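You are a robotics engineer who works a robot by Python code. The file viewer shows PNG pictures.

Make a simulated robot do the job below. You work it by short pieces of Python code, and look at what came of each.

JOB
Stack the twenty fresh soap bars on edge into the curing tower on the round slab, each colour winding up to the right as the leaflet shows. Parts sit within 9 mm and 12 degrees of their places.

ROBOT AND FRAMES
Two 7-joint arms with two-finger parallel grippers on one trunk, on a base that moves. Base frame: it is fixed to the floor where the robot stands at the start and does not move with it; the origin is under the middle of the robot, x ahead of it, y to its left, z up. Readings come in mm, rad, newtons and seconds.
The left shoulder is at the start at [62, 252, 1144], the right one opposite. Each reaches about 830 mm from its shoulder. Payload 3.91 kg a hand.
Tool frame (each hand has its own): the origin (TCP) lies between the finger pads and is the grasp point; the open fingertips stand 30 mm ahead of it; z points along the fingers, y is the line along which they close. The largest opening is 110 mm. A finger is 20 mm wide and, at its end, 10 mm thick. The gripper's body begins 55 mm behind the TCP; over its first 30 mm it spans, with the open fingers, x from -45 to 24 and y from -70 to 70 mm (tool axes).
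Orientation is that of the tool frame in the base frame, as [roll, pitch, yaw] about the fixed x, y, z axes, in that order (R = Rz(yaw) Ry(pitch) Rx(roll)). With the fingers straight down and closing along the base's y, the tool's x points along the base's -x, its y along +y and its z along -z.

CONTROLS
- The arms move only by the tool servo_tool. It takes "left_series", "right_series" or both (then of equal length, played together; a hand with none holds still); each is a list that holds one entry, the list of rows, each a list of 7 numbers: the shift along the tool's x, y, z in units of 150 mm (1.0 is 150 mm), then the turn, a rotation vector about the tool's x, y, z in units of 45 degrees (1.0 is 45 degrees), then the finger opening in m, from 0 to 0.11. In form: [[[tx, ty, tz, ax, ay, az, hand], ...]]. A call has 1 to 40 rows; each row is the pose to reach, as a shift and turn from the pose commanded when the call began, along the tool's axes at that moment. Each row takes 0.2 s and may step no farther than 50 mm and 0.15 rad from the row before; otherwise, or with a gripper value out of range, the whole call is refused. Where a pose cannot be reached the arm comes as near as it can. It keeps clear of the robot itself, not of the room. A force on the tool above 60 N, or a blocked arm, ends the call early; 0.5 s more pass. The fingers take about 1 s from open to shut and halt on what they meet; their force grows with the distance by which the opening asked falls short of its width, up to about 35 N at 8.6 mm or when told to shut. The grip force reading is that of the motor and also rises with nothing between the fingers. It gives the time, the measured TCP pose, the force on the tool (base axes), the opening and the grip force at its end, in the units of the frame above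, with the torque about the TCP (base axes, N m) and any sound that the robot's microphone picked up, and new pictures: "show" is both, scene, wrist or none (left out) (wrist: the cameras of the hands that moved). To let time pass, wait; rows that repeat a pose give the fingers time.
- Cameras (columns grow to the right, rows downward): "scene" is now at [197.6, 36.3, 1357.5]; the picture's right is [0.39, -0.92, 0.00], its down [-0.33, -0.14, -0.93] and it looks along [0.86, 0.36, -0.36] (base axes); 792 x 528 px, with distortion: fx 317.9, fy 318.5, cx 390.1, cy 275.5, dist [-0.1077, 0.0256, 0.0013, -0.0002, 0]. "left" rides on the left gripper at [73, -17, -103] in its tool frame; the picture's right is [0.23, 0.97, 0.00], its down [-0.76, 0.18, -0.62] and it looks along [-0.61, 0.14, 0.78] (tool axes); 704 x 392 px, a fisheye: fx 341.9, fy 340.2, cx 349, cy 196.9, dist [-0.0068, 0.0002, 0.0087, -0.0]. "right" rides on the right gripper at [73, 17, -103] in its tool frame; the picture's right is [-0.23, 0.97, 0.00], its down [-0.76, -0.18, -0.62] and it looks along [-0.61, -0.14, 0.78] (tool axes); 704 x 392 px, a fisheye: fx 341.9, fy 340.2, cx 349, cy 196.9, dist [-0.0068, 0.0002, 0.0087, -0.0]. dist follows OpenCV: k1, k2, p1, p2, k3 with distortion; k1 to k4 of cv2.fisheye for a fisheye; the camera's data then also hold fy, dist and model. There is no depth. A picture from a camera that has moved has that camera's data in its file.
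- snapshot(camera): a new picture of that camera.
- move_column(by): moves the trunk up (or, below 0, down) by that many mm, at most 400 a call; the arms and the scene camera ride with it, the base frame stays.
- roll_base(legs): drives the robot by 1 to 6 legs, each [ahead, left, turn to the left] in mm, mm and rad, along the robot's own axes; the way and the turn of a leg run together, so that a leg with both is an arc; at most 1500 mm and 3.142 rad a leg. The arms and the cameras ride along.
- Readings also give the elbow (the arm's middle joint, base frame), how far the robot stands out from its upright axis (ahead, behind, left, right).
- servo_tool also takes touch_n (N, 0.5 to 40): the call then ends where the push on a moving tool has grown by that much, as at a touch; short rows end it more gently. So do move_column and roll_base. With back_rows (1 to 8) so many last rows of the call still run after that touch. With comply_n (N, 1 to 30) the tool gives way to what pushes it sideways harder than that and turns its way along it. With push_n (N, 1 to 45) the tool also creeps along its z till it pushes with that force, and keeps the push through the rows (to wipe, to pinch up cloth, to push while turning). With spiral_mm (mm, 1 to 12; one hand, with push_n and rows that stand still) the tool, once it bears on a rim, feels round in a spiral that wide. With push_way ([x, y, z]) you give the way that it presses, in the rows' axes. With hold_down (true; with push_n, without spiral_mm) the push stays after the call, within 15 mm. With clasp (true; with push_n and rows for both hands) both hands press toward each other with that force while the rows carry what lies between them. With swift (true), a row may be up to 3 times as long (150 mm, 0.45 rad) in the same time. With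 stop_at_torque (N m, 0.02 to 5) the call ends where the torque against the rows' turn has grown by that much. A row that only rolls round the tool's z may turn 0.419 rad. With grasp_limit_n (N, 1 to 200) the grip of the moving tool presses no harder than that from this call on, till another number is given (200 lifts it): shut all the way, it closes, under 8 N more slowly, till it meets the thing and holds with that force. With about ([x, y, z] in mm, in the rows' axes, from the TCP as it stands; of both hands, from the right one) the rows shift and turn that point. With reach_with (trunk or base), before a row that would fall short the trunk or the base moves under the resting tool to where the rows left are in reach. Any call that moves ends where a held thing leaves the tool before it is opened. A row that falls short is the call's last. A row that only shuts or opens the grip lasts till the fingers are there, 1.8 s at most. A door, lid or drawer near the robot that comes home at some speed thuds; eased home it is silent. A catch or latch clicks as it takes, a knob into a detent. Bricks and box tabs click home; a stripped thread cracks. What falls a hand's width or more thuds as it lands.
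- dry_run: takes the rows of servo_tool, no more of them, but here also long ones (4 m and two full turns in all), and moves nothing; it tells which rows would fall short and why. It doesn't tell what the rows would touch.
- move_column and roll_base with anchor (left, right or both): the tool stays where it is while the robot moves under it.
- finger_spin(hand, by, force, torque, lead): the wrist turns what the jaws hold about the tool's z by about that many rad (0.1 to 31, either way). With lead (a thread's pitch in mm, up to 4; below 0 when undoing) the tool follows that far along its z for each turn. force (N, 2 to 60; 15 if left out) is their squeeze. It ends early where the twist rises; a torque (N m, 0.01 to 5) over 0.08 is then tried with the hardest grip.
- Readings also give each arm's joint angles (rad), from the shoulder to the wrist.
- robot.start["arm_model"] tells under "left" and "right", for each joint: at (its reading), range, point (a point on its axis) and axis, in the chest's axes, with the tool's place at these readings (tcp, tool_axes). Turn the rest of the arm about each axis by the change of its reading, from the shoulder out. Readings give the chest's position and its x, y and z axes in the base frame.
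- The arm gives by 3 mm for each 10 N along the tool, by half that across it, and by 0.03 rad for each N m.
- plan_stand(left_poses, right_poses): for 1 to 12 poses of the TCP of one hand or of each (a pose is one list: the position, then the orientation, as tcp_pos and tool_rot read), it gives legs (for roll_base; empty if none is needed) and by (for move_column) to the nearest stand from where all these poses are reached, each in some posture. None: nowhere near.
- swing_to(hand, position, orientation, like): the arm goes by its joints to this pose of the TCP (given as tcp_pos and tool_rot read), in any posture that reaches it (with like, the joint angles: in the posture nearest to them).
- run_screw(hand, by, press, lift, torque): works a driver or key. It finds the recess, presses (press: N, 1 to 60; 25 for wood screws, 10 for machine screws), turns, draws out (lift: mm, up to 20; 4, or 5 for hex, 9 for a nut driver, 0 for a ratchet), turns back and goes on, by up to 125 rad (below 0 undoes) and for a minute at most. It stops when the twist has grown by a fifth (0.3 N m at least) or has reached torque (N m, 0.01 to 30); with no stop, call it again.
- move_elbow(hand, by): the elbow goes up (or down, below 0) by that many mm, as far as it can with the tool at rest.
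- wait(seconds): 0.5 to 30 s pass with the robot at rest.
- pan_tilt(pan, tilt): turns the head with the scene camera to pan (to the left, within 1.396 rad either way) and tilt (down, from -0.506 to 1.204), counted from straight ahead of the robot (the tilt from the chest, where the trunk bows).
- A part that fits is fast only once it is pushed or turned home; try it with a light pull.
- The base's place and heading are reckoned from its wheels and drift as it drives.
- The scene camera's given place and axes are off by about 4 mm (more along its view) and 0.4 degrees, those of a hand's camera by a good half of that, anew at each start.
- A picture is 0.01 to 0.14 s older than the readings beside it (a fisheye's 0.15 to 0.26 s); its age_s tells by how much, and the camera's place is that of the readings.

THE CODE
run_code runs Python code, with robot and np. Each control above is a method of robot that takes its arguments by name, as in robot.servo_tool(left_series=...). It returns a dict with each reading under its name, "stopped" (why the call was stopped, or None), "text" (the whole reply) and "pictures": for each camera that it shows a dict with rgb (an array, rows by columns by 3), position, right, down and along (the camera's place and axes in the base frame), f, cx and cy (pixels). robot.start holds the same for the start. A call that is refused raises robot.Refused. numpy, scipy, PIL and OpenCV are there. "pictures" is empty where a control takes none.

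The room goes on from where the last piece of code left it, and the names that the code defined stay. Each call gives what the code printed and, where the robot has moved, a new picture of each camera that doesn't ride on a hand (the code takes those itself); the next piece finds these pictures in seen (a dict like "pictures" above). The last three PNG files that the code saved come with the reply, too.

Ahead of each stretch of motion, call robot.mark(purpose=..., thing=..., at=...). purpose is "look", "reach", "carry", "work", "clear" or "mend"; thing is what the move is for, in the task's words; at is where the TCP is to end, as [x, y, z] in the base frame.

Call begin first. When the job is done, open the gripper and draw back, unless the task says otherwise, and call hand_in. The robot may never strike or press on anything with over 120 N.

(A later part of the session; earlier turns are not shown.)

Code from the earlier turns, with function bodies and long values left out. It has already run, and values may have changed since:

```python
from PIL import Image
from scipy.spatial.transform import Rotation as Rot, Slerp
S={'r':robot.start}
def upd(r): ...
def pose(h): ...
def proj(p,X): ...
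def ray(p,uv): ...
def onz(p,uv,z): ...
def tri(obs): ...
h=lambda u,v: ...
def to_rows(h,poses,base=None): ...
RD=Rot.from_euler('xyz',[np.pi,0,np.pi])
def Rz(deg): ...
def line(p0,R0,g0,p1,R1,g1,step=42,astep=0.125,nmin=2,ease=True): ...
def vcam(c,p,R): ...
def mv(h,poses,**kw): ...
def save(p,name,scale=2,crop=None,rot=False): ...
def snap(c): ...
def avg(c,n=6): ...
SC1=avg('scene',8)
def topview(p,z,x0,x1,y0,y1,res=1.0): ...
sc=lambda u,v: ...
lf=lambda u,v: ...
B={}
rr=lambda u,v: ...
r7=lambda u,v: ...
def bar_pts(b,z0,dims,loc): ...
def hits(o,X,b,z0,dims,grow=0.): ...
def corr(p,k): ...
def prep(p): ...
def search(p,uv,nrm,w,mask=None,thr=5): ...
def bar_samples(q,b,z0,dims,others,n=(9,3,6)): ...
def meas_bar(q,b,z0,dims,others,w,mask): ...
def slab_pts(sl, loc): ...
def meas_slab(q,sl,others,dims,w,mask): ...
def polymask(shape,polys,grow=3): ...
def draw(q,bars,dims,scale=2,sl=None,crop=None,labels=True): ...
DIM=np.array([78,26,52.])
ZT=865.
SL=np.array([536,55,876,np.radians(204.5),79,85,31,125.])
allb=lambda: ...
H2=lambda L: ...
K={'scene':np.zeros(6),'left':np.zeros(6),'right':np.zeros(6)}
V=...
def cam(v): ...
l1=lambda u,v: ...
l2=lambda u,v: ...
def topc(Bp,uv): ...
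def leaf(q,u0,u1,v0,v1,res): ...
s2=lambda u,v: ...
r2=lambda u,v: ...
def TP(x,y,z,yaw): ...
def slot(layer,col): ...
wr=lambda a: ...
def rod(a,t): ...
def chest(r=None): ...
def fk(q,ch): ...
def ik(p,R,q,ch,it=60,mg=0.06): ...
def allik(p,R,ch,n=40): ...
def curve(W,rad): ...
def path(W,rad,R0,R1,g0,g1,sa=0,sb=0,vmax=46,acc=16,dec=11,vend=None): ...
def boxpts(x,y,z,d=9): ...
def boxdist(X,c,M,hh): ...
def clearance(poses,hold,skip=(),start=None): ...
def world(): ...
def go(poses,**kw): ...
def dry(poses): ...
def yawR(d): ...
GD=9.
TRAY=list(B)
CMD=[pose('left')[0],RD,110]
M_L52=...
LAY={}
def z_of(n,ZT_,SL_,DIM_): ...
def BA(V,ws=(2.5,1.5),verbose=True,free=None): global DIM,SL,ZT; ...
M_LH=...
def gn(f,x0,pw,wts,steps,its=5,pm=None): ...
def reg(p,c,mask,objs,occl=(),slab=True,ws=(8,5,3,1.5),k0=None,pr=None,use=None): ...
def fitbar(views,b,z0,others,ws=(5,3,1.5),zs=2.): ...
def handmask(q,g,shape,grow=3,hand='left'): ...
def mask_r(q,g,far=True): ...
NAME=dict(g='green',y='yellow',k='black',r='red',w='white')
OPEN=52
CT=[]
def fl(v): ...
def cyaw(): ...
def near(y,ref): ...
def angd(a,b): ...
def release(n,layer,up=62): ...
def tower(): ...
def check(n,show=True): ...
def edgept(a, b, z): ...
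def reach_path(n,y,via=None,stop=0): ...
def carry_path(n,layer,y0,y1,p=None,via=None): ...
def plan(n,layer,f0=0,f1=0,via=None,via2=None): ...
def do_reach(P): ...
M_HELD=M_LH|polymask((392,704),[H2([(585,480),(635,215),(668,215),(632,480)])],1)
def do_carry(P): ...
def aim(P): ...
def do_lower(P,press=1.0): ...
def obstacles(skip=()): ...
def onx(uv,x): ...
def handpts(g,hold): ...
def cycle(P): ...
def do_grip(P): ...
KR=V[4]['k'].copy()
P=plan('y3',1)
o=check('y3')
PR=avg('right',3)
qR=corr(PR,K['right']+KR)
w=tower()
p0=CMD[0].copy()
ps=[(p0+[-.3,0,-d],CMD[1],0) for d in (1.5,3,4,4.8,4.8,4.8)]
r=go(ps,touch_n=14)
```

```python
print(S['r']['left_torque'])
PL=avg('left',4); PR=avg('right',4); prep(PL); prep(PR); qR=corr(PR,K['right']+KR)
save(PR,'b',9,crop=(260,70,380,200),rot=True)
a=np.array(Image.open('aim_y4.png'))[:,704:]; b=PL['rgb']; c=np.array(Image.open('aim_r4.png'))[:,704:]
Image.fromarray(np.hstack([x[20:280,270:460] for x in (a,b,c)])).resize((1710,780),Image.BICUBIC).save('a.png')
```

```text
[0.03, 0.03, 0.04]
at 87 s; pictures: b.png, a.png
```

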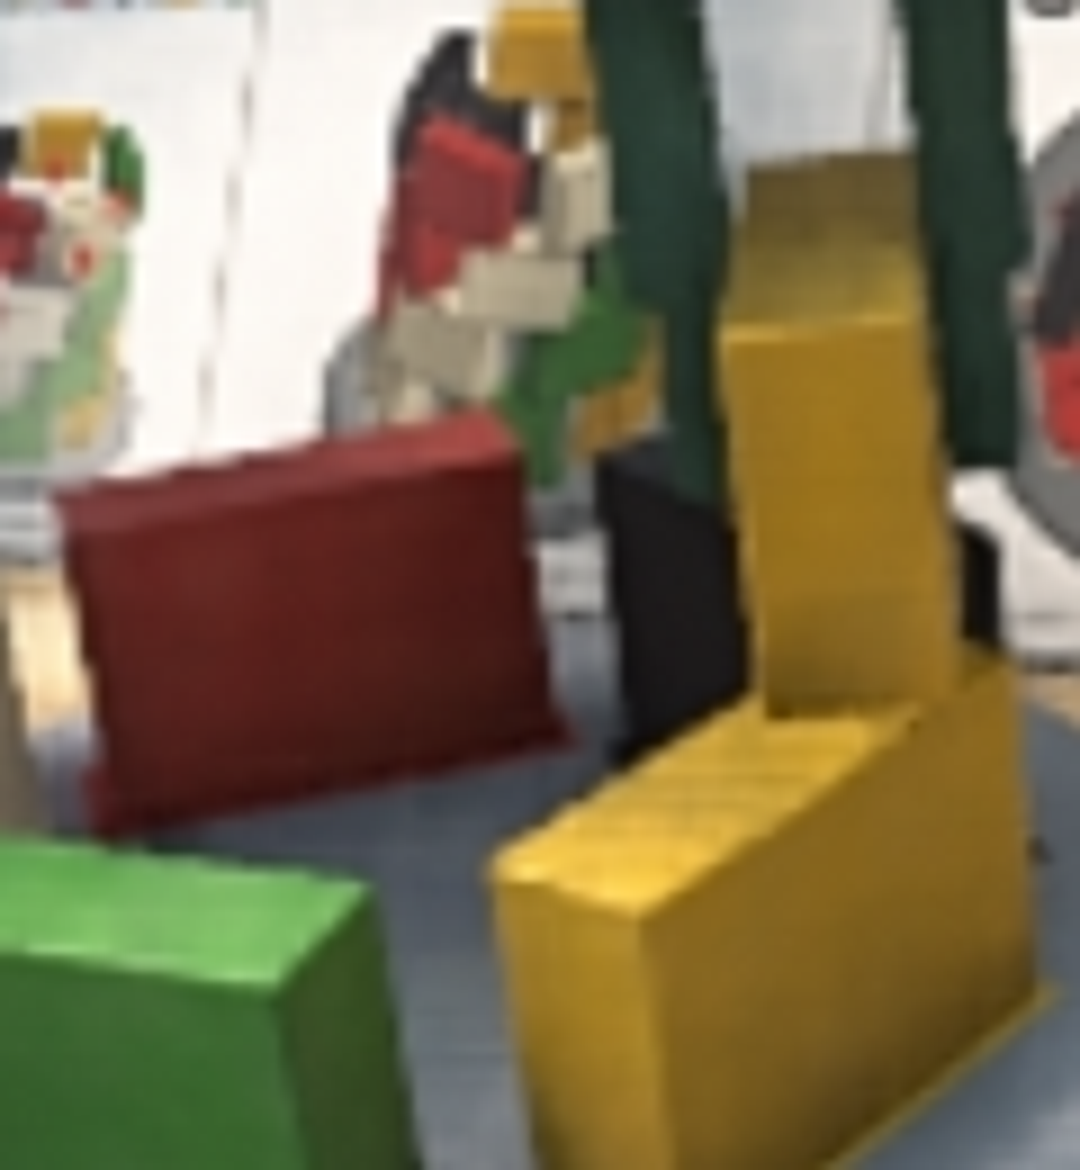

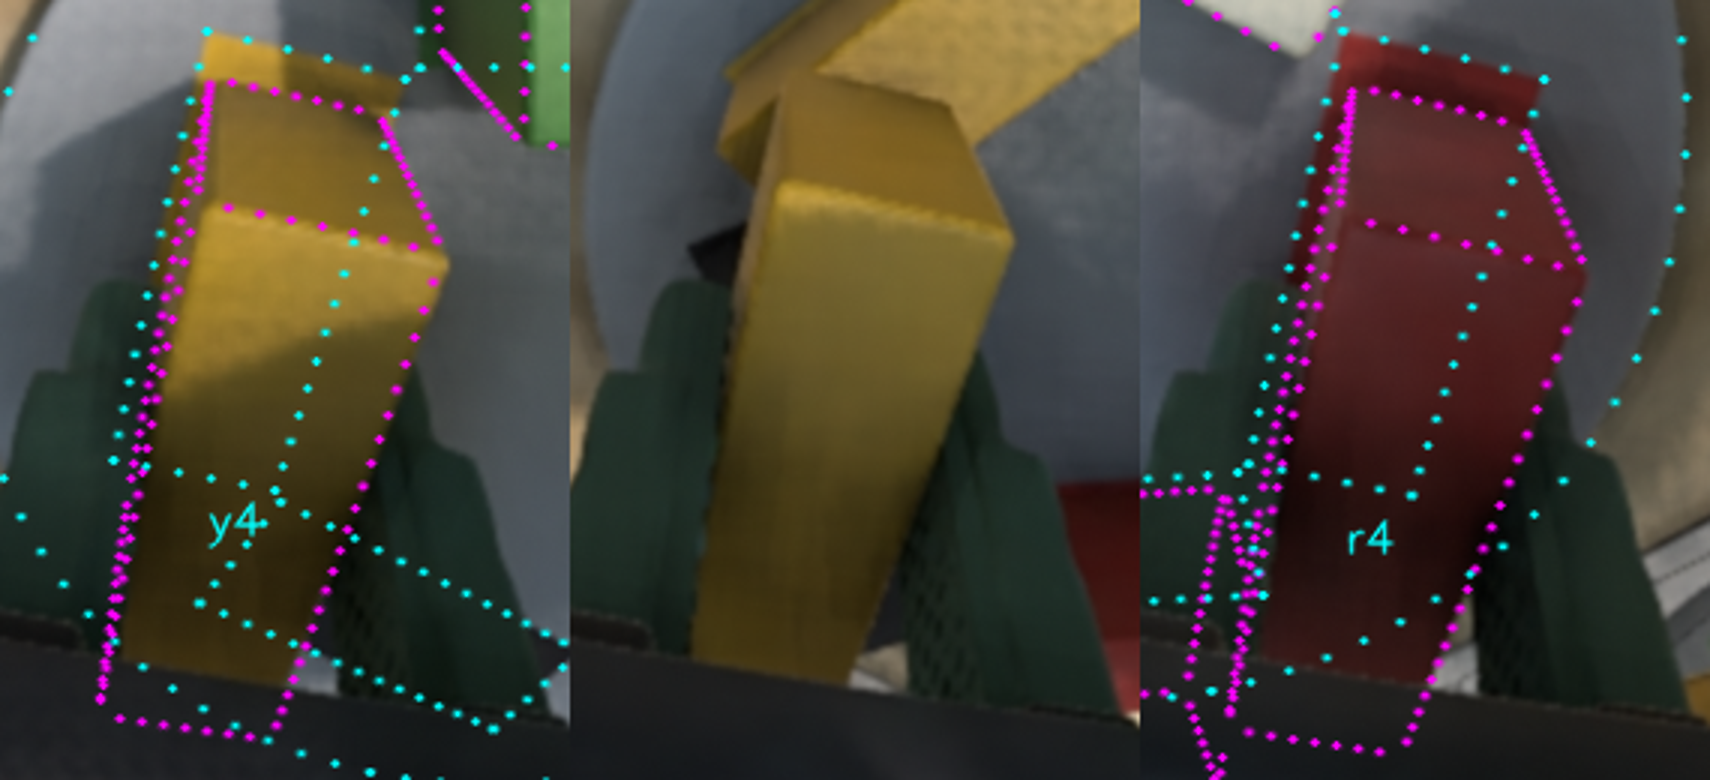

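```python
w=world(); held=(slot(1,'y'),SL[2]+55)
k,med,cnt=reg(PL,'left',M_LH,w,[held]); qL=corr(PL,K['left']+k); print(np.degrees(k[:3]).round(2),k[3:].round(1),med,cnt)
a3=lambda u,v:np.array([270+(u-570+.5)/3-.5,20+(v+.5)/3-.5])
b9=lambda u,v:np.array([379-((u+.5)/9-.5),199-((v+.5)/9-.5)])
for nm,a,b in [('top R',(778,183),(917,316)),('top L',(1016,238),(722,331)),('bot R',(785,66),(953,700)),('bot L',(949,105),(766,718))]:
    X,e=tri([(qL,a3(*a)),(qR,b9(*b))]); print(nm,X.round(1),np.round(e,1))
print('cam',qL['position'],PL['position'],S['r']['left_tcp_pos'])
def fit6(q,mask,x0,ws=(12,6,3,1.5)):
    x=np.r_[x0,0.]
    def pts(x,L):
        l=L*np.array([DIM[0]/2,DIM[1]/2,DIM[2]])-[0,0,27]
        return (Rot.from_euler('z',x[2])*Rot.from_euler('y',x[4])).apply(l)+[x[0],x[1],x[3]+27]
    for w_ in ws:
        m=meas_bar(q,x[:3],x[3],DIM,[],w_,mask)
        x,med,sd=gn(lambda x:((proj(q,pts(x,m[0]))-m[1])*m[2]).sum(1),x,1/np.array([6,6,.1,8,.02])**2,m[3]*min(1,2/w_),[1e-3,1e-3,1e-5,1e-3,1e-5])
    return x,med,sd
def inhand(rgb,mask,dz=0):
    q=vcam('left',[0,0,0],RD); q['rgb']=rgb; prep(q); q=corr(q,K['left'])
    x,med,sd=fit6(q,mask,np.array([0,0,0,GD-54+dz])); return f'x {x[0]:.1f} y {x[1]:.1f} yaw {np.degrees(x[2]):.1f} top {x[3]+54:.1f} pitch {np.degrees(x[4]):.1f} fit {med:.2f} sd {sd[3]:.1f}'
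print(inhand(PL['rgb'],M_LH),'|',inhand(PL['rgb'],M_LH,-4))
```

```text
[ 0.09 -0.05 -0.02] [-1.6 -0.9 -0.1] 0.31312667630564806 385
top R [567.6 -34.9 989.5] [1.3 0.4]
top L [550.8 -16.8 990.2] [0.1 0. ]
bot R [567.5 -35.5 936.6] [1.6 0.6]
bot L [551.  -17.  936.1] [0.7 0.3]
cam [ 545.55086912  -61.499617   1088.80696359] [ 544.7  -59.5 1087.9] [587.5, -0.4, 985.1]
x -0.6 y 0.5 yaw 3.0 top 4.9 pitch -0.4 fit 0.41 sd 0.7 | x -0.6 y 0.5 yaw 3.0 top 4.9 pitch -0.4 fit 0.42 sd 0.7
at 87 s; pictures: none, as the robot has not moved
```

```python
src7='''
def release(n,layer,up=62,ease=0):
    p1=CMD[0]+[0,0,ease]; tgt=p1+[0,0,up]
    robot.mark(purpose='clear',thing=NAME[n[0]]+' soap bar',at=fl(tgt))
    ps=([(p1,CMD[1],0)] if ease else [])+[(p1,CMD[1],OPEN)]+path([p1,tgt],[],CMD[1],CMD[1],OPEN,OPEN,acc=12,dec=16)
    r=go(ps); LAY[n]=layer; B[n]=slot(layer,n[0]); return r
def inhand(rgb,mask):
    q=vcam('left',[0,0,0],RD); q['rgb']=rgb; prep(q); q=corr(q,K['left'])
    x,med,sd=fit6(q,mask,np.array([0,0,0,GD-54-1])); return x,med
def do_grip(P):
    ps=[(CMD[0],CMD[1],0)]
    if abs(P['d'][1])>1.8:
        t=CMD[0]+CMD[1].apply([0,P['d'][1],0]); ps=[(t,CMD[1],OPEN-6),(t,CMD[1],0)]
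    r=go(ps,grasp_limit_n=18); assert not r['stopped']; assert 23<r['left_grip_width']<28 and r['left_finger_force']>8
    TRAY.remove(P['n']); x,med=inhand(avg('left',2)['rgb'],M_LH); P['h0']=x
    print(f'  in hand at grip: x {x[0]:.1f} top {x[3]+54:.1f} pitch {np.degrees(x[4]):.1f}')
def aim(P):
    n,layer=P['n'],P['layer']; s=slot(layer,n[0])
    PL=avg('left',3); prep(PL); w=world(); h,hm=inhand(PL['rgb'],M_LH); P['h']=h
    P['slip']=float(np.clip(P['h0'][3]-h[3],0,8))
    held=(np.r_[(CMD[0]+CMD[1].apply([P['d'][0],0,0]))[:2],np.radians(cyaw())],CMD[0][2]+GD-54-P['slip'])
    k,med,cnt=reg(PL,'left',M_LH,w,[held]); qL=corr(PL,K['left']+k)
    x,m2,sd=fitbar([(qL,M_HELD,1.5)],*held,[],zs=1.)
    P['off']=x[:2]-s[:2]; P['oy']=angd(x[2],s[2]); zb=SL[2]+DIM[2]*layer; P['gap']=x[3]-zb
    print(f'  in hand: x {h[0]:.1f} top {h[3]+54:.1f} pitch {np.degrees(h[4]):.1f} | held: off {P["off"].round(1)} yaw {P["oy"]:.1f} gap {x[3]-zb:.1f} (fit {m2:.2f}, reg {med:.2f}/{cnt})')
    t=tower(); t[n]=(x[:3],x[3]); Image.fromarray(np.hstack([P['im'],draw(qL,t,DIM,1,SL if layer==0 else None)])).save('aim_'+n+'.png')
    return np.abs(P['off']).max()<5 and abs(P['oy'])<3.5 and med<.6 and cnt>25
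ZOFF=1.5
def do_lower(P,press=None):
    layer=P['layer']; zc=SL[2]+54*(layer+1)-GD+ZOFF*min(layer,1)+P['slip']; p0=CMD[0].copy(); xy=p0[:2]-P['off']*.85
    z1=zc+2.5; zs=list(np.linspace(p0[2],z1,4)[1:])+list(z1-1.4*np.arange(1,7))
    ps=[(np.r_[p0[:2]+(xy-p0[:2])*min(1,(i+1)/2),z],CMD[1],0) for i,z in enumerate(zs)]
    r=go(ps,touch_n=3); z=r['left_tcp_pos'][2]; print(f'  touch at {z-zc:+.1f} from the expected height')
    if not r['stopped']: return False
    CMD[0]=np.r_[xy,z]; CT.append((layer,z-zc,P['slip']))
    return abs(z-zc)<4
'''
exec(src7)
_cp=carry_path
def carry_path(n,layer,y0,y1,p=None,via=None):
    s=slot(layer,n[0]); zp=SL[2]+54*(layer+1)-GD+ZOFF; p=CMD[0] if p is None else p
    zh=zp+54+30 if any(l==layer for l in LAY.values()) else max(zp+50,1005); zl=1015 if zh<1030 else 1030
    W=[p,[p[0],p[1],zl]]; rad=[(36,70)]
    if via is not None: W.append(via); rad.append((90,90))
    if zh>1030: W.append(edgept(s[:2],p[:2] if via is None else np.array(via[:2]),zh)); rad.append((60,60))
    W+=[[s[0],s[1],zh],[s[0],s[1],zp+13]]; rad.append((55,28))
    return path(W,rad,yawR(y0),yawR(y1),0,0,76,min(75,zh-zp),acc=13)
release('y3',1,ease=4.5); check('y3')
P=plan('g4',1)
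```

```text
t=89.4 rows=7 p=[5.8690e+02 9.0000e-01 1.0458e+03] err=[-1.1  0.7 -0.4] rot=[-3. -2. -3.] F=[-0.6, -0.9, -0.7] w=51.8 gf=0.1 q=[ 2.09  0.04 -1.36  1.02  1.51 -1.78  1.72]
   ["left joints allow a turn about the tool's z of: [4.712, -1.222]"]
  placed y3 layer 2: off [1.  1.5] yaw 0.5 dz 0.9 (fit 0.38, reg 0.28/444, k [ 0.04 -0.09 -0.02] [-1.3  0.2 -0.4])
g4 yaw 42->59->-30 23 26 reach [('g4', 13), ('r3', 31), ('y3', 31), ('k3', 83)] carry [('y3', 13), ('g2', 14), ('y4', 14), ('r3', 43)] | every row is in reach
at 89 s; pictures: scene, chk_y3.png
```

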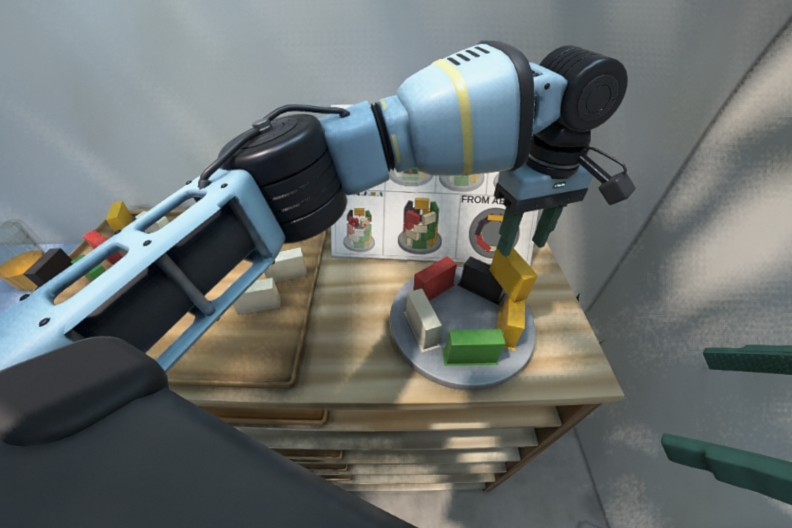

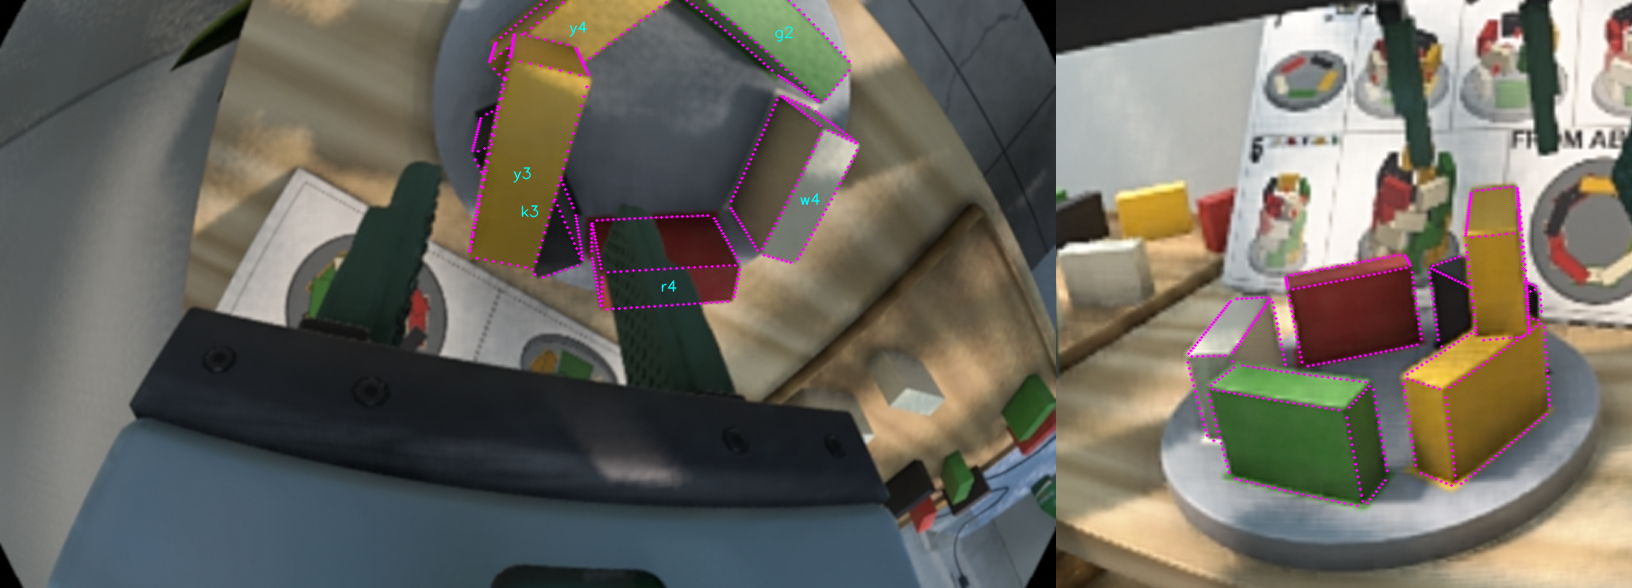

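```python
np.set_printoptions(suppress=True)
print(cycle(P))
P=plan('r3',1)
```

```text
t=94.4 rows=23 p=[206.6 660.5 910.1] err=[-0.2  2.1  0.4] rot=[ 1.  2. -5.] F=[0.2, -0.2, 0.1] w=51.8 gf=0.0 q=[ 1.96  2.09 -1.68  1.84  1.56 -1.4   0.78]
   ["left joints allow a turn about the tool's z of: [3.665, -2.094]"]
  bar in tool: x 3.1 y -3.0 yaw 0.2 dz -0.3 fit 0.40
  t=96.0 rows=2 p=[209.5 657.9 910.5] err=[0.2 1.  0.8] rot=[ 2.  1. -1.] F=[0.5, 1.7, 0.1] w=25.6 gf=16.7 q=[ 1.95  2.09 -1.68  1.84  1.56 -1.4   0.79]
   ["left joints allow a turn about the tool's z of: [3.665, -2.094]"]
  in hand at grip: x -2.2 top 5.9 pitch 0.4
  t=101.5 rows=26 p=[497.1 -12.1 992.8] err=[-0.8 -0.8 -0.2] rot=[-1. -5.  1.] F=[0.8, 0.2, -1.0] w=25.8 gf=16.9 q=[ 2.07  0.17 -1.51  1.5   1.6  -1.64  0.82]
   ["left joints allow a turn about the tool's z of: [3.665, -2.094]"]
  in hand: x -3.0 top 9.7 pitch -0.0 | held: off [-3.3  0.3] yaw -0.1 gap 14.7 (fit 0.51, reg 0.35/144)
  t=103.5 rows=9 p=[501.4 -12.6 979.4] err=[ 0.7 -1.1  5.3] rot=[-0. -3.  1.] F=[-0.2, 0.0, 0.7] w=25.8 gf=17.2 q=[ 2.05  0.17 -1.52  1.48  1.58 -1.63  0.8 ]
  STOPPED: stopped in row 7 (left hand): the force on the tool changed by as much as was asked; the commanded pose now lies on the row's line, as far along as the tool got
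   ["left joints allow a turn about the tool's z of: [3.665, -2.094]", "stopped in row 7 (left hand): the force on the tool changed by as much as was asked; the commanded pose now lies on the row's line, as far along as the tool got"]
  touch at -0.6 from the expected height
  t=105.3 rows=6 p=[ 500.1  -11.2 1040. ] err=[-0.6  0.3 -1.4] rot=[-0. -3.  1.] F=[0.8, 0.1, 0.5] w=51.8 gf=0.2 q=[ 2.13  0.15 -1.44  1.44  1.65 -1.73  0.79]
   ["left joints allow a turn about the tool's z of: [3.665, -2.269]"]
  placed g4 layer 2: off [0.7 0.4] yaw -0.2 dz 0.3 (fit 0.32, reg 0.37/180, k [-0.19 -0.01  0.08] [ 0.1 -1.   0.7])
True
r3 yaw -30->39->6 25 26 reach [('r3', 13), ('g4', 27), ('y3', 44), ('g3', 77)] carry [('w4', 14), ('r4', 14), ('k3', 59), ('g2', 60)] | every row is in reach
at 105 s; pictures: scene, aim_g4.png, chk_g4.png
```

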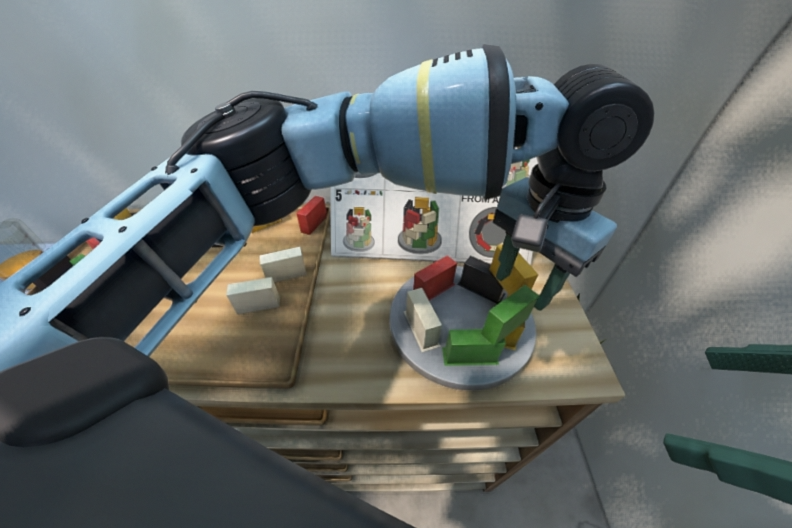

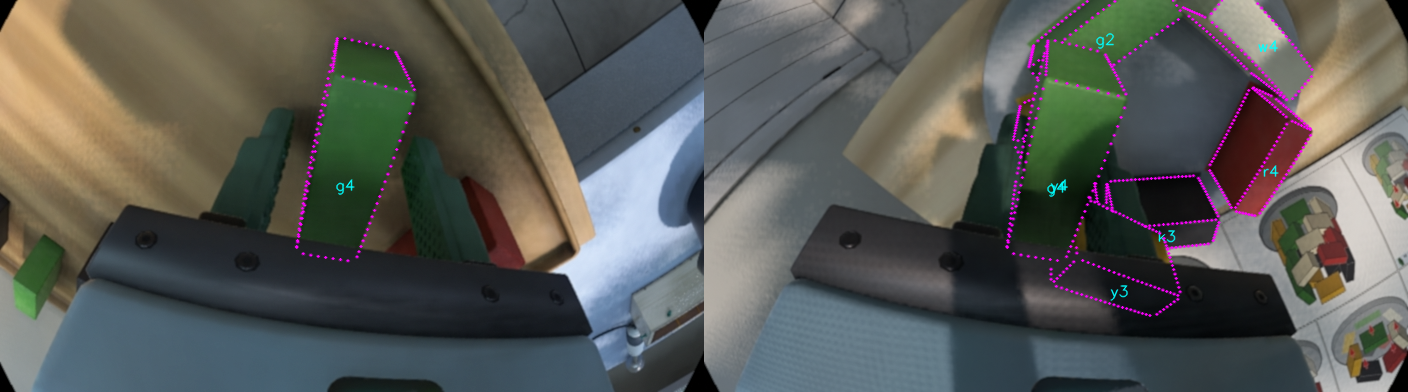

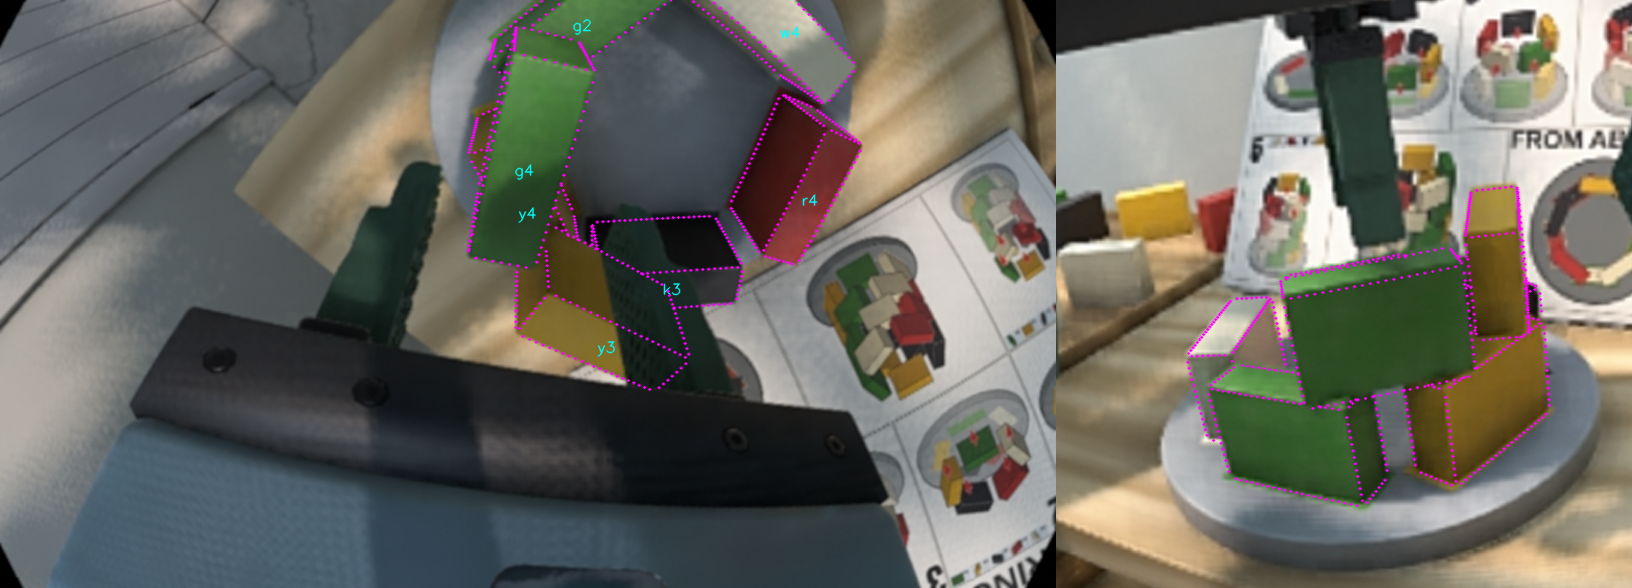

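```python
DX=[0.]
def carry_path(n,layer,y0,y1,p=None,via=None):
    s=slot(layer,n[0]).copy(); zp=SL[2]+54*(layer+1)-GD+ZOFF
    if p is None: p=CMD[0]; s[:2]-=yawR(y1).apply([DX[0],0,0])[:2]
    zh=zp+54+30 if any(l==layer for l in LAY.values()) else max(zp+50,1005); zl=1015 if zh<1030 else 1030
    W=[p,[p[0],p[1],zl]]; rad=[(36,70)]
    if via is not None: W.append(via); rad.append((90,90))
    if zh>1030: W.append(edgept(s[:2],p[:2] if via is None else np.array(via[:2]),zh)); rad.append((60,60))
    W+=[[s[0],s[1],zh],[s[0],s[1],zp+13]]; rad.append((55,28))
    return path(W,rad,yawR(y0),yawR(y1),0,0,76,min(75,zh-zp),acc=13)
_dc=do_carry
def do_carry(P):
    DX[0]=P['d'][0]; return _dc(P)
def do_lower(P,press=None):
    layer=P['layer']; zc=SL[2]+54*(layer+1)-GD+ZOFF; p0=CMD[0].copy(); xy=p0[:2]-P['off']*.85
    z1=zc+3+min(P['slip'],3); zs=list(np.linspace(p0[2],z1,4)[1:])+list(np.arange(z1-1.4,zc-6.5,-1.4))
    ps=[(np.r_[p0[:2]+(xy-p0[:2])*min(1,(i+1)/2),z],CMD[1],0) for i,z in enumerate(zs)]
    r=go(ps,touch_n=3); z=r['left_tcp_pos'][2]; print(f'  touch at {z-zc:+.1f} from the expected height')
    if not r['stopped']: return False
    CMD[0]=np.r_[xy,z]; CT.append((layer,z-zc,P['slip']))
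    return -3.5<z-zc<5
def go(poses,**kw):
    r=upd(robot.servo_tool(left_series=[to_rows('left',poses,CMD[:2])],**kw))
    CMD[:]=[np.array(poses[-1][0],float),poses[-1][1],poses[-1][2]]
    p,R=pose('left'); e=p-CMD[0]; er=(R*CMD[1].inv()).as_rotvec()
    print(f"  t={r['time_s']} rows={len(poses)} p={p} err={e.round(1)} rot={(er*1000).round()} F={r['left_contact_force']} w={r['left_grip_width']} gf={r['left_finger_force']} q={np.round(r['left_joint angles'],2)}")
    if r['stopped']: print('  STOPPED:',r['stopped'][:90])
    extra=[l for l in r['text'].splitlines() if not l.startswith(('time_s','left_','right_','trunk travel','robot x','stands out','chest','head pan','left joints allow','stopped in'))]
    if extra: print('  ',extra)
    return r
P=plan('r3',1); ok=cycle(P); print(ok)
P=plan('k2',1)
```

```text
r3 yaw -30->39->6 25 26 reach [('r3', 13), ('g4', 27), ('y3', 44), ('g3', 77)] carry [('w4', 14), ('r4', 14), ('k3', 59), ('g2', 60)] | every row is in reach
  t=110.6 rows=25 p=[176.  744.  908.9] err=[ 0.4  0.1 -0.8] rot=[ 2.  3. -2.] F=[0.4, -0.2, -0.3] w=51.8 gf=0.2 q=[ 1.99  2.06 -1.68  1.52  1.6  -1.43  0.13]
  bar in tool: x 0.6 y -4.9 yaw 0.0 dz -1.0 fit 0.45
CHECK grasp
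False
k2 yaw 39->35->114 16 24 reach [('r3', 13), ('k2', 13), ('g1', 32), ('g3', 49)] carry [('y3', 10), ('r4', 14), ('k3', 14), ('w1', 34)] | every row is in reach
at 111 s; pictures: scene, a.png
```

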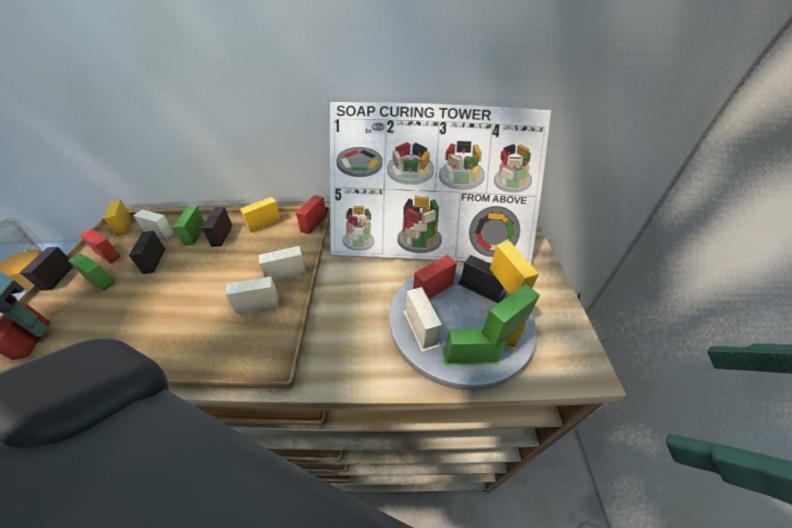

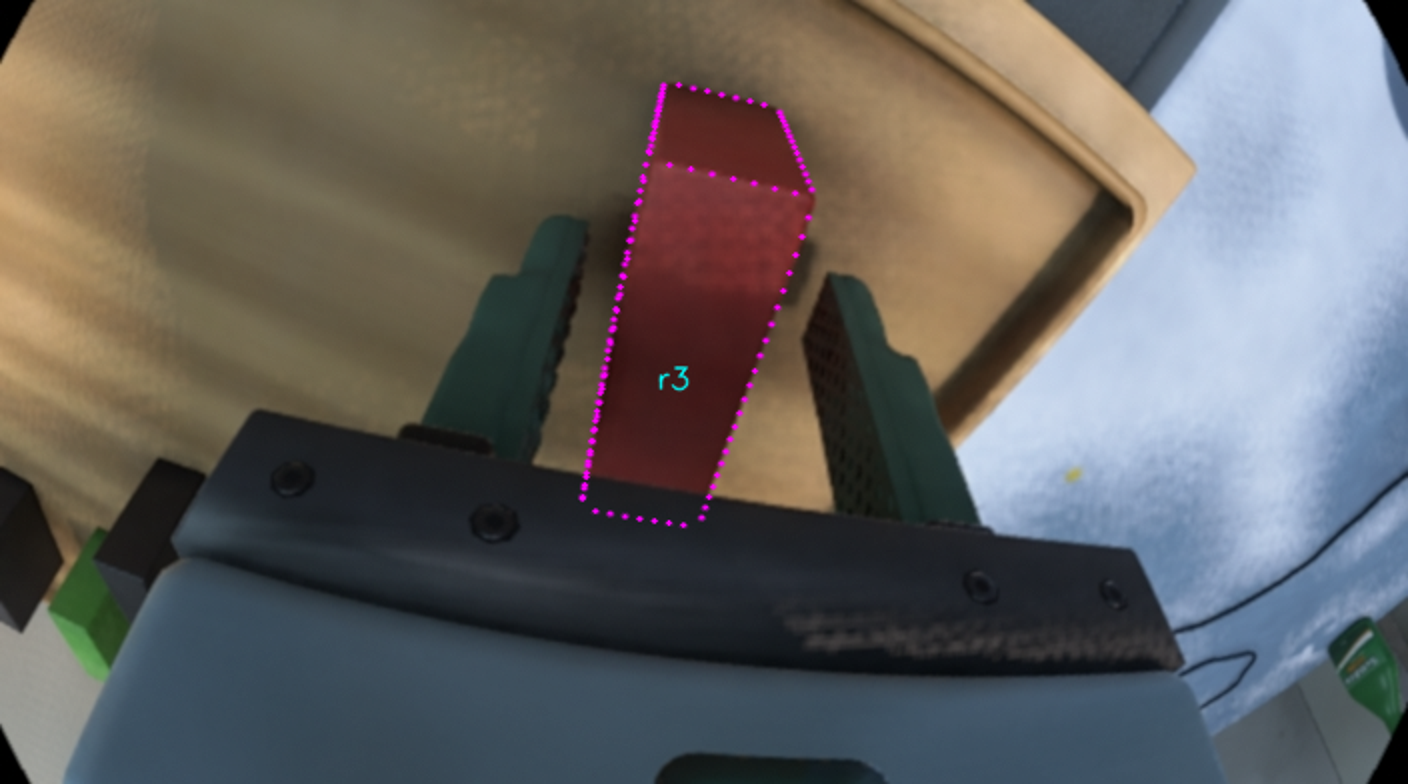

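```python
SC3=avg('scene',5)
def look_grasp(P):
    n=P['n']; PL=avg('left',2); prep(PL); q=dict(PL); q.update({k:v for k,v in vcam('left',CMD[0],CMD[1]).items() if k in('position','right','down','along')}); q=corr(q,K['left'])
    w=world(); me=w.pop(n); P['raw']=q
    x,med,sd=fitbar([(q,M_L52,1)],*me,list(w.values()),ws=(14,7,3,1.5),zs=.7)
    d=CMD[1].inv().apply(np.r_[x[:2]-CMD[0][:2],0])-[0,.5,0]; P['d']=d; P['dy']=angd(x[2],np.radians(cyaw()))
    print(f'  bar in tool: x {d[0]:.1f} y {d[1]:.1f} yaw {P["dy"]:.1f} dz {x[3]-ZT:.1f} fit {med:.2f}')
    P['im']=draw(q,{n:(x[:3],x[3])},DIM,1,None)
    return abs(d[0])<6 and abs(d[1])<7 and abs(P['dy'])<5 and med<.8
def do_reach(P):
    n=P['n']; robot.mark(purpose='reach',thing=NAME[n[0]]+' soap bar',at=fl(P['a'][-1][0]))
    r=go(P['a']); assert not r['stopped']; return look_grasp(P)
def finish(P):
    do_grip(P)
    if not do_carry(P): print('CHECK aim'); return False
    if not do_lower(P): print('CHECK lower'); return False
    release(P['n'],P['layer']); o=check(P['n']); return np.abs(o).max()<4
def cycle(P):
    if not do_reach(P): print('CHECK grasp'); Image.fromarray(P['im']).resize((1408,784)).save('a.png'); return False
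    return finish(P)
M_SC3=polymask((528,792),[[(0,270),(30,295),(52,325),(40,345),(0,340)],H2([(0,742),(170,675),(240,678),(330,735),(340,780),(830,1056),(0,1056)])],4)
V.append(dict(c='scene',p=SC3,m=M_SC3,bars=TRAY+list(LAY),k=np.zeros(6),skip=['r3']))
print(SC3['position'],SC3['along'],SC3['right'],SC1['right'])
P=dict(n='r3',layer=1,y0=cyaw(),y1=near(np.degrees(slot(1,'r')[2]),cyaw()),via2=None)
assert look_grasp(P); print(finish(P))
P=plan('k2',1,f1=-180)
```

```text
[ 187.1   33.2 1314.5] [ 0.6377  0.2848 -0.7157] [ 0.4078 -0.9131  0.    ] [ 0.4078 -0.9131  0.    ]
  bar in tool: x 0.6 y -5.5 yaw 0.1 dz -0.9 fit 0.40
  t=112.4 rows=2 p=[179.1 739.8 910.7] err=[0.1 0.1 1. ] rot=[1. 2. 6.] F=[0.3, -0.2, -0.8] w=25.6 gf=17.1 q=[ 1.99  2.06 -1.68  1.54  1.59 -1.43  0.16]
  in hand at grip: x 0.1 top 7.7 pitch 0.4
  t=118.0 rows=26 p=[529.2 132.8 994. ] err=[1.  1.6 1. ] rot=[-3. -0.  1.] F=[0.0, -0.2, -0.5] w=25.6 gf=16.6 q=[ 2.05  0.52 -1.48  1.63  1.6  -1.67  1.22]
  in hand: x -0.5 top 4.5 pitch 0.2 | held: off [1.2 0.3] yaw -0.0 gap 10.8 (fit 0.31, reg 0.32/340)
  t=119.9 rows=11 p=[527.1 131.6 986.4] err=[-0.   0.7 11.6] rot=[-3.  1.  1.] F=[0.7, 0.5, 0.8] w=25.6 gf=17.3 q=[ 2.04  0.52 -1.48  1.64  1.59 -1.66  1.22]
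  STOPPED: stopped in row 7 (left hand): the force on the tool changed by as much as was asked; the c
  touch at +6.4 from the expected height
CHECK lower
False
k2 yaw 6->35->-66 20 25 reach [('k2', 13), ('w4', 23), ('r4', 23), ('g1', 32)] carry [('y3', 10), ('r4', 14), ('k3', 14), ('w1', 34)] | every row is in reach
at 120 s; pictures: scene, aim_r3.png
```

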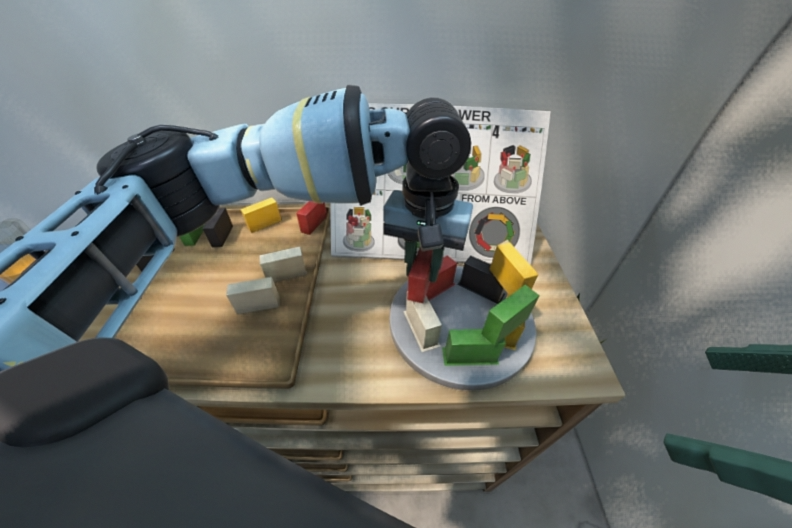

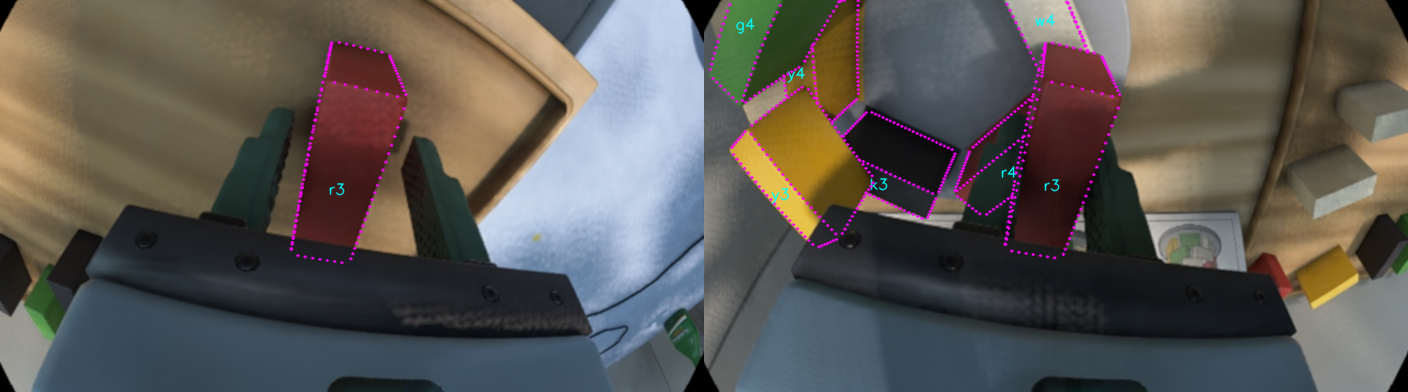

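```python
PL=avg('left',3); prep(PL); w=world(); held=(slot(1,'r'),SL[2]+55)
k,med,cnt=reg(PL,'left',M_LH,w,[held]); qL=corr(PL,K['left']+k)
x,m2,sd=fit6(qL,M_LH,np.r_[held[0],held[1]]); print(x[:2]-held[0][:2],x[3]-SL[2]-54,np.degrees(x[4]),m2,sd)
assert abs(x[3]-SL[2]-55)<3
release('r3',1); check('r3')
P=plan('k2',1,f1=-180)
```

```text
[-0.10213964  0.77439415] 1.69643855221193 0.29341013421162043 0.3588014574288013 [0.2235976  0.16653495 0.00444164 0.8612923  0.00515545]
  t=121.9 rows=6 p=[ 527.3  131.1 1047.8] err=[ 0.2  0.2 -0.6] rot=[-3. -0. -1.] F=[0.0, 0.1, -0.7] w=51.6 gf=0.0 q=[ 2.12  0.51 -1.42  1.6   1.66 -1.76  1.22]
  placed r3 layer 2: off [-0.   0.5] yaw 0.3 dz 0.8 (fit 0.39, reg 0.30/392, k [0.04 0.   0.06] [-0.3 -2.2  0.9])
k2 yaw 6->35->-66 20 25 reach [('k2', 13), ('g1', 32), ('r3', 33), ('g3', 49)] carry [('y3', 10), ('r3', 12), ('r4', 14), ('k3', 14)] | every row is in reach
at 122 s; pictures: scene, chk_r3.png
```

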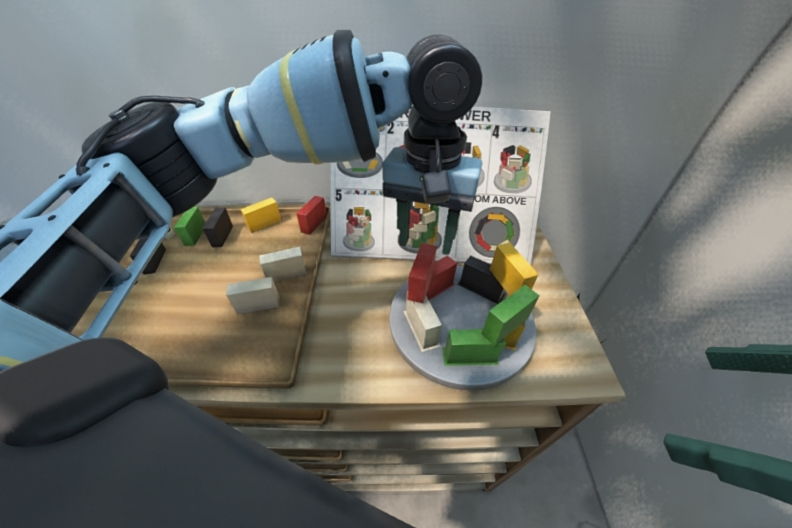

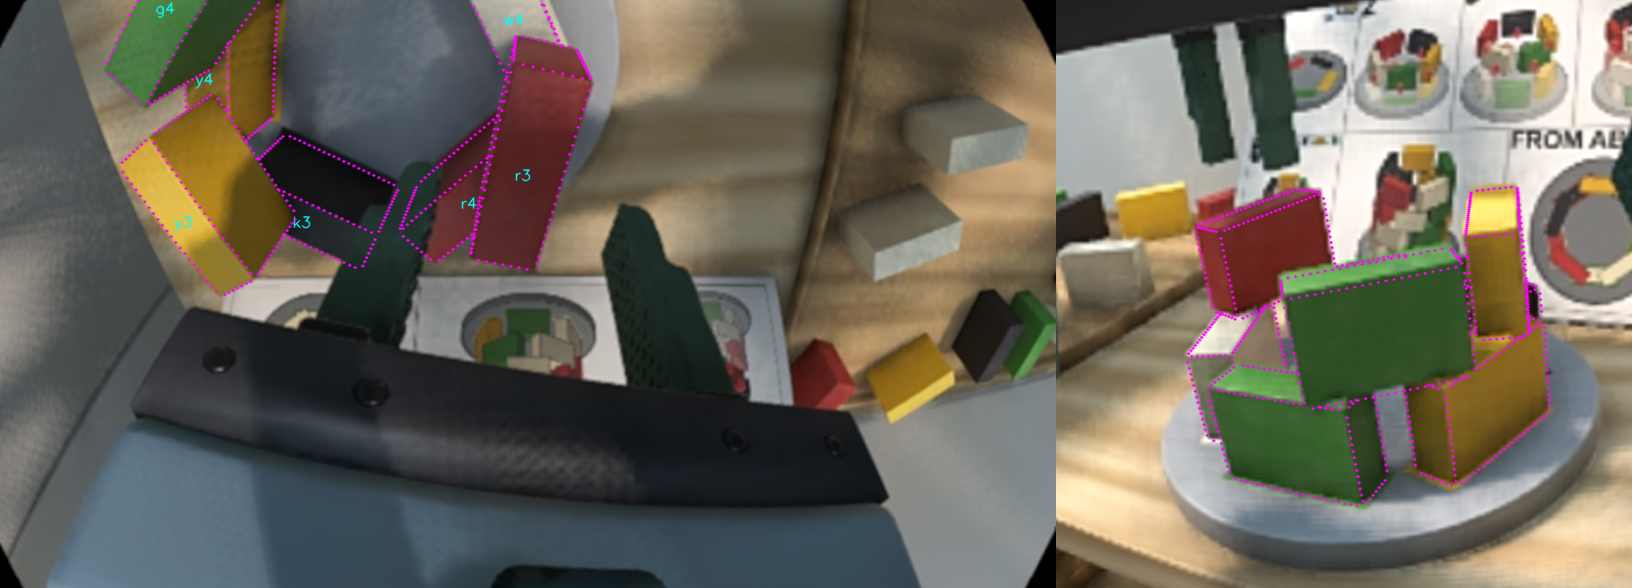

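```python
def do_lower(P,press=None):
    layer=P['layer']; zc=SL[2]+54*(layer+1)-GD+ZOFF; p0=CMD[0].copy(); xy=p0[:2]-P['off']*.85
    z1=zc+3.5+min(P['slip']*1.2,4.5); zs=list(np.linspace(p0[2],z1,3)[1:])+list(np.arange(z1-1.5,zc-6.5,-1.5))
    ps=[(np.r_[p0[:2]+(xy-p0[:2])*min(1,(i+1)/2),z],CMD[1],0) for i,z in enumerate(zs)]
    r=go(ps,touch_n=3); z=r['left_tcp_pos'][2]; print(f'  touch at {z-zc:+.1f} from the expected height')
    if not r['stopped']: return False
    CMD[0]=np.r_[xy,z]; CT.append((layer,z-zc,P['slip']))
    return -3.5<z-zc<4.5+P['slip']
ok=cycle(P); print(ok)
if ok: P=plan('w3',1)
```

```text
t=126.2 rows=20 p=[418.8 708.1 908. ] err=[ 0.9  1.4 -1.7] rot=[ 0.  3. -7.] F=[-0.7, 0.0, 0.3] w=51.6 gf=0.0 q=[ 1.83  1.42 -1.48  1.08  1.6  -1.46  0.26]
  bar in tool: x 2.0 y -3.5 yaw -0.2 dz -0.4 fit 0.42
  t=127.8 rows=2 p=[419.6 704.6 907.7] err=[-0.3  0.8 -2. ] rot=[2. 0. 2.] F=[-0.4, -1.2, -0.8] w=26.0 gf=17.3 q=[ 1.83  1.42 -1.48  1.09  1.59 -1.46  0.28]
  in hand at grip: x -0.9 top 6.1 pitch 0.3
  t=133.3 rows=25 p=[606.   85.4 991.1] err=[-0.4  0.7 -1.9] rot=[ 0. -5.  1.] F=[-0.4, -0.7, -2.0] w=25.8 gf=17.6 q=[ 2.05  0.26 -1.46  1.16  1.54 -1.68 -0.25]
  in hand: x -0.8 top 10.6 pitch -0.1 | held: off [-0.2  0.7] yaw -0.3 gap 14.2 (fit 0.31, reg 0.44/133)
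  t=135.1 rows=8 p=[607.3  84.3 977.3] err=[0.7 0.2 2.8] rot=[ 1. -2.  1.] F=[0.3, -0.2, -0.7] w=25.8 gf=17.0 q=[ 2.02  0.25 -1.47  1.15  1.52 -1.66 -0.25]
  STOPPED: stopped in row 6 (left hand): the force on the tool changed by as much as was asked; the c
  touch at -2.7 from the expected height
  t=137.1 rows=6 p=[ 606.1   85.2 1039.3] err=[-0.5  1.1  0. ] rot=[ 1. -2.  1.] F=[0.8, 0.5, 0.4] w=51.7 gf=0.0 q=[ 2.11  0.23 -1.41  1.12  1.56 -1.76 -0.26]
  placed k2 layer 2: off [0.6 0.5] yaw 0.1 dz 0.1 (fit 0.35, reg 0.46/144, k [-0.22 -0.1  -0.31] [ 0.4 -1.4  1.8])
True
w3 yaw -66->-53->-102 15 18 reach [('w2', 11), ('w3', 13), ('k2', 25), ('r3', 35)] carry [('g4', 11), ('r3', 12), ('w4', 14), ('g2', 14)] | every row is in reach
at 137 s; pictures: scene, aim_k2.png, chk_k2.png
```

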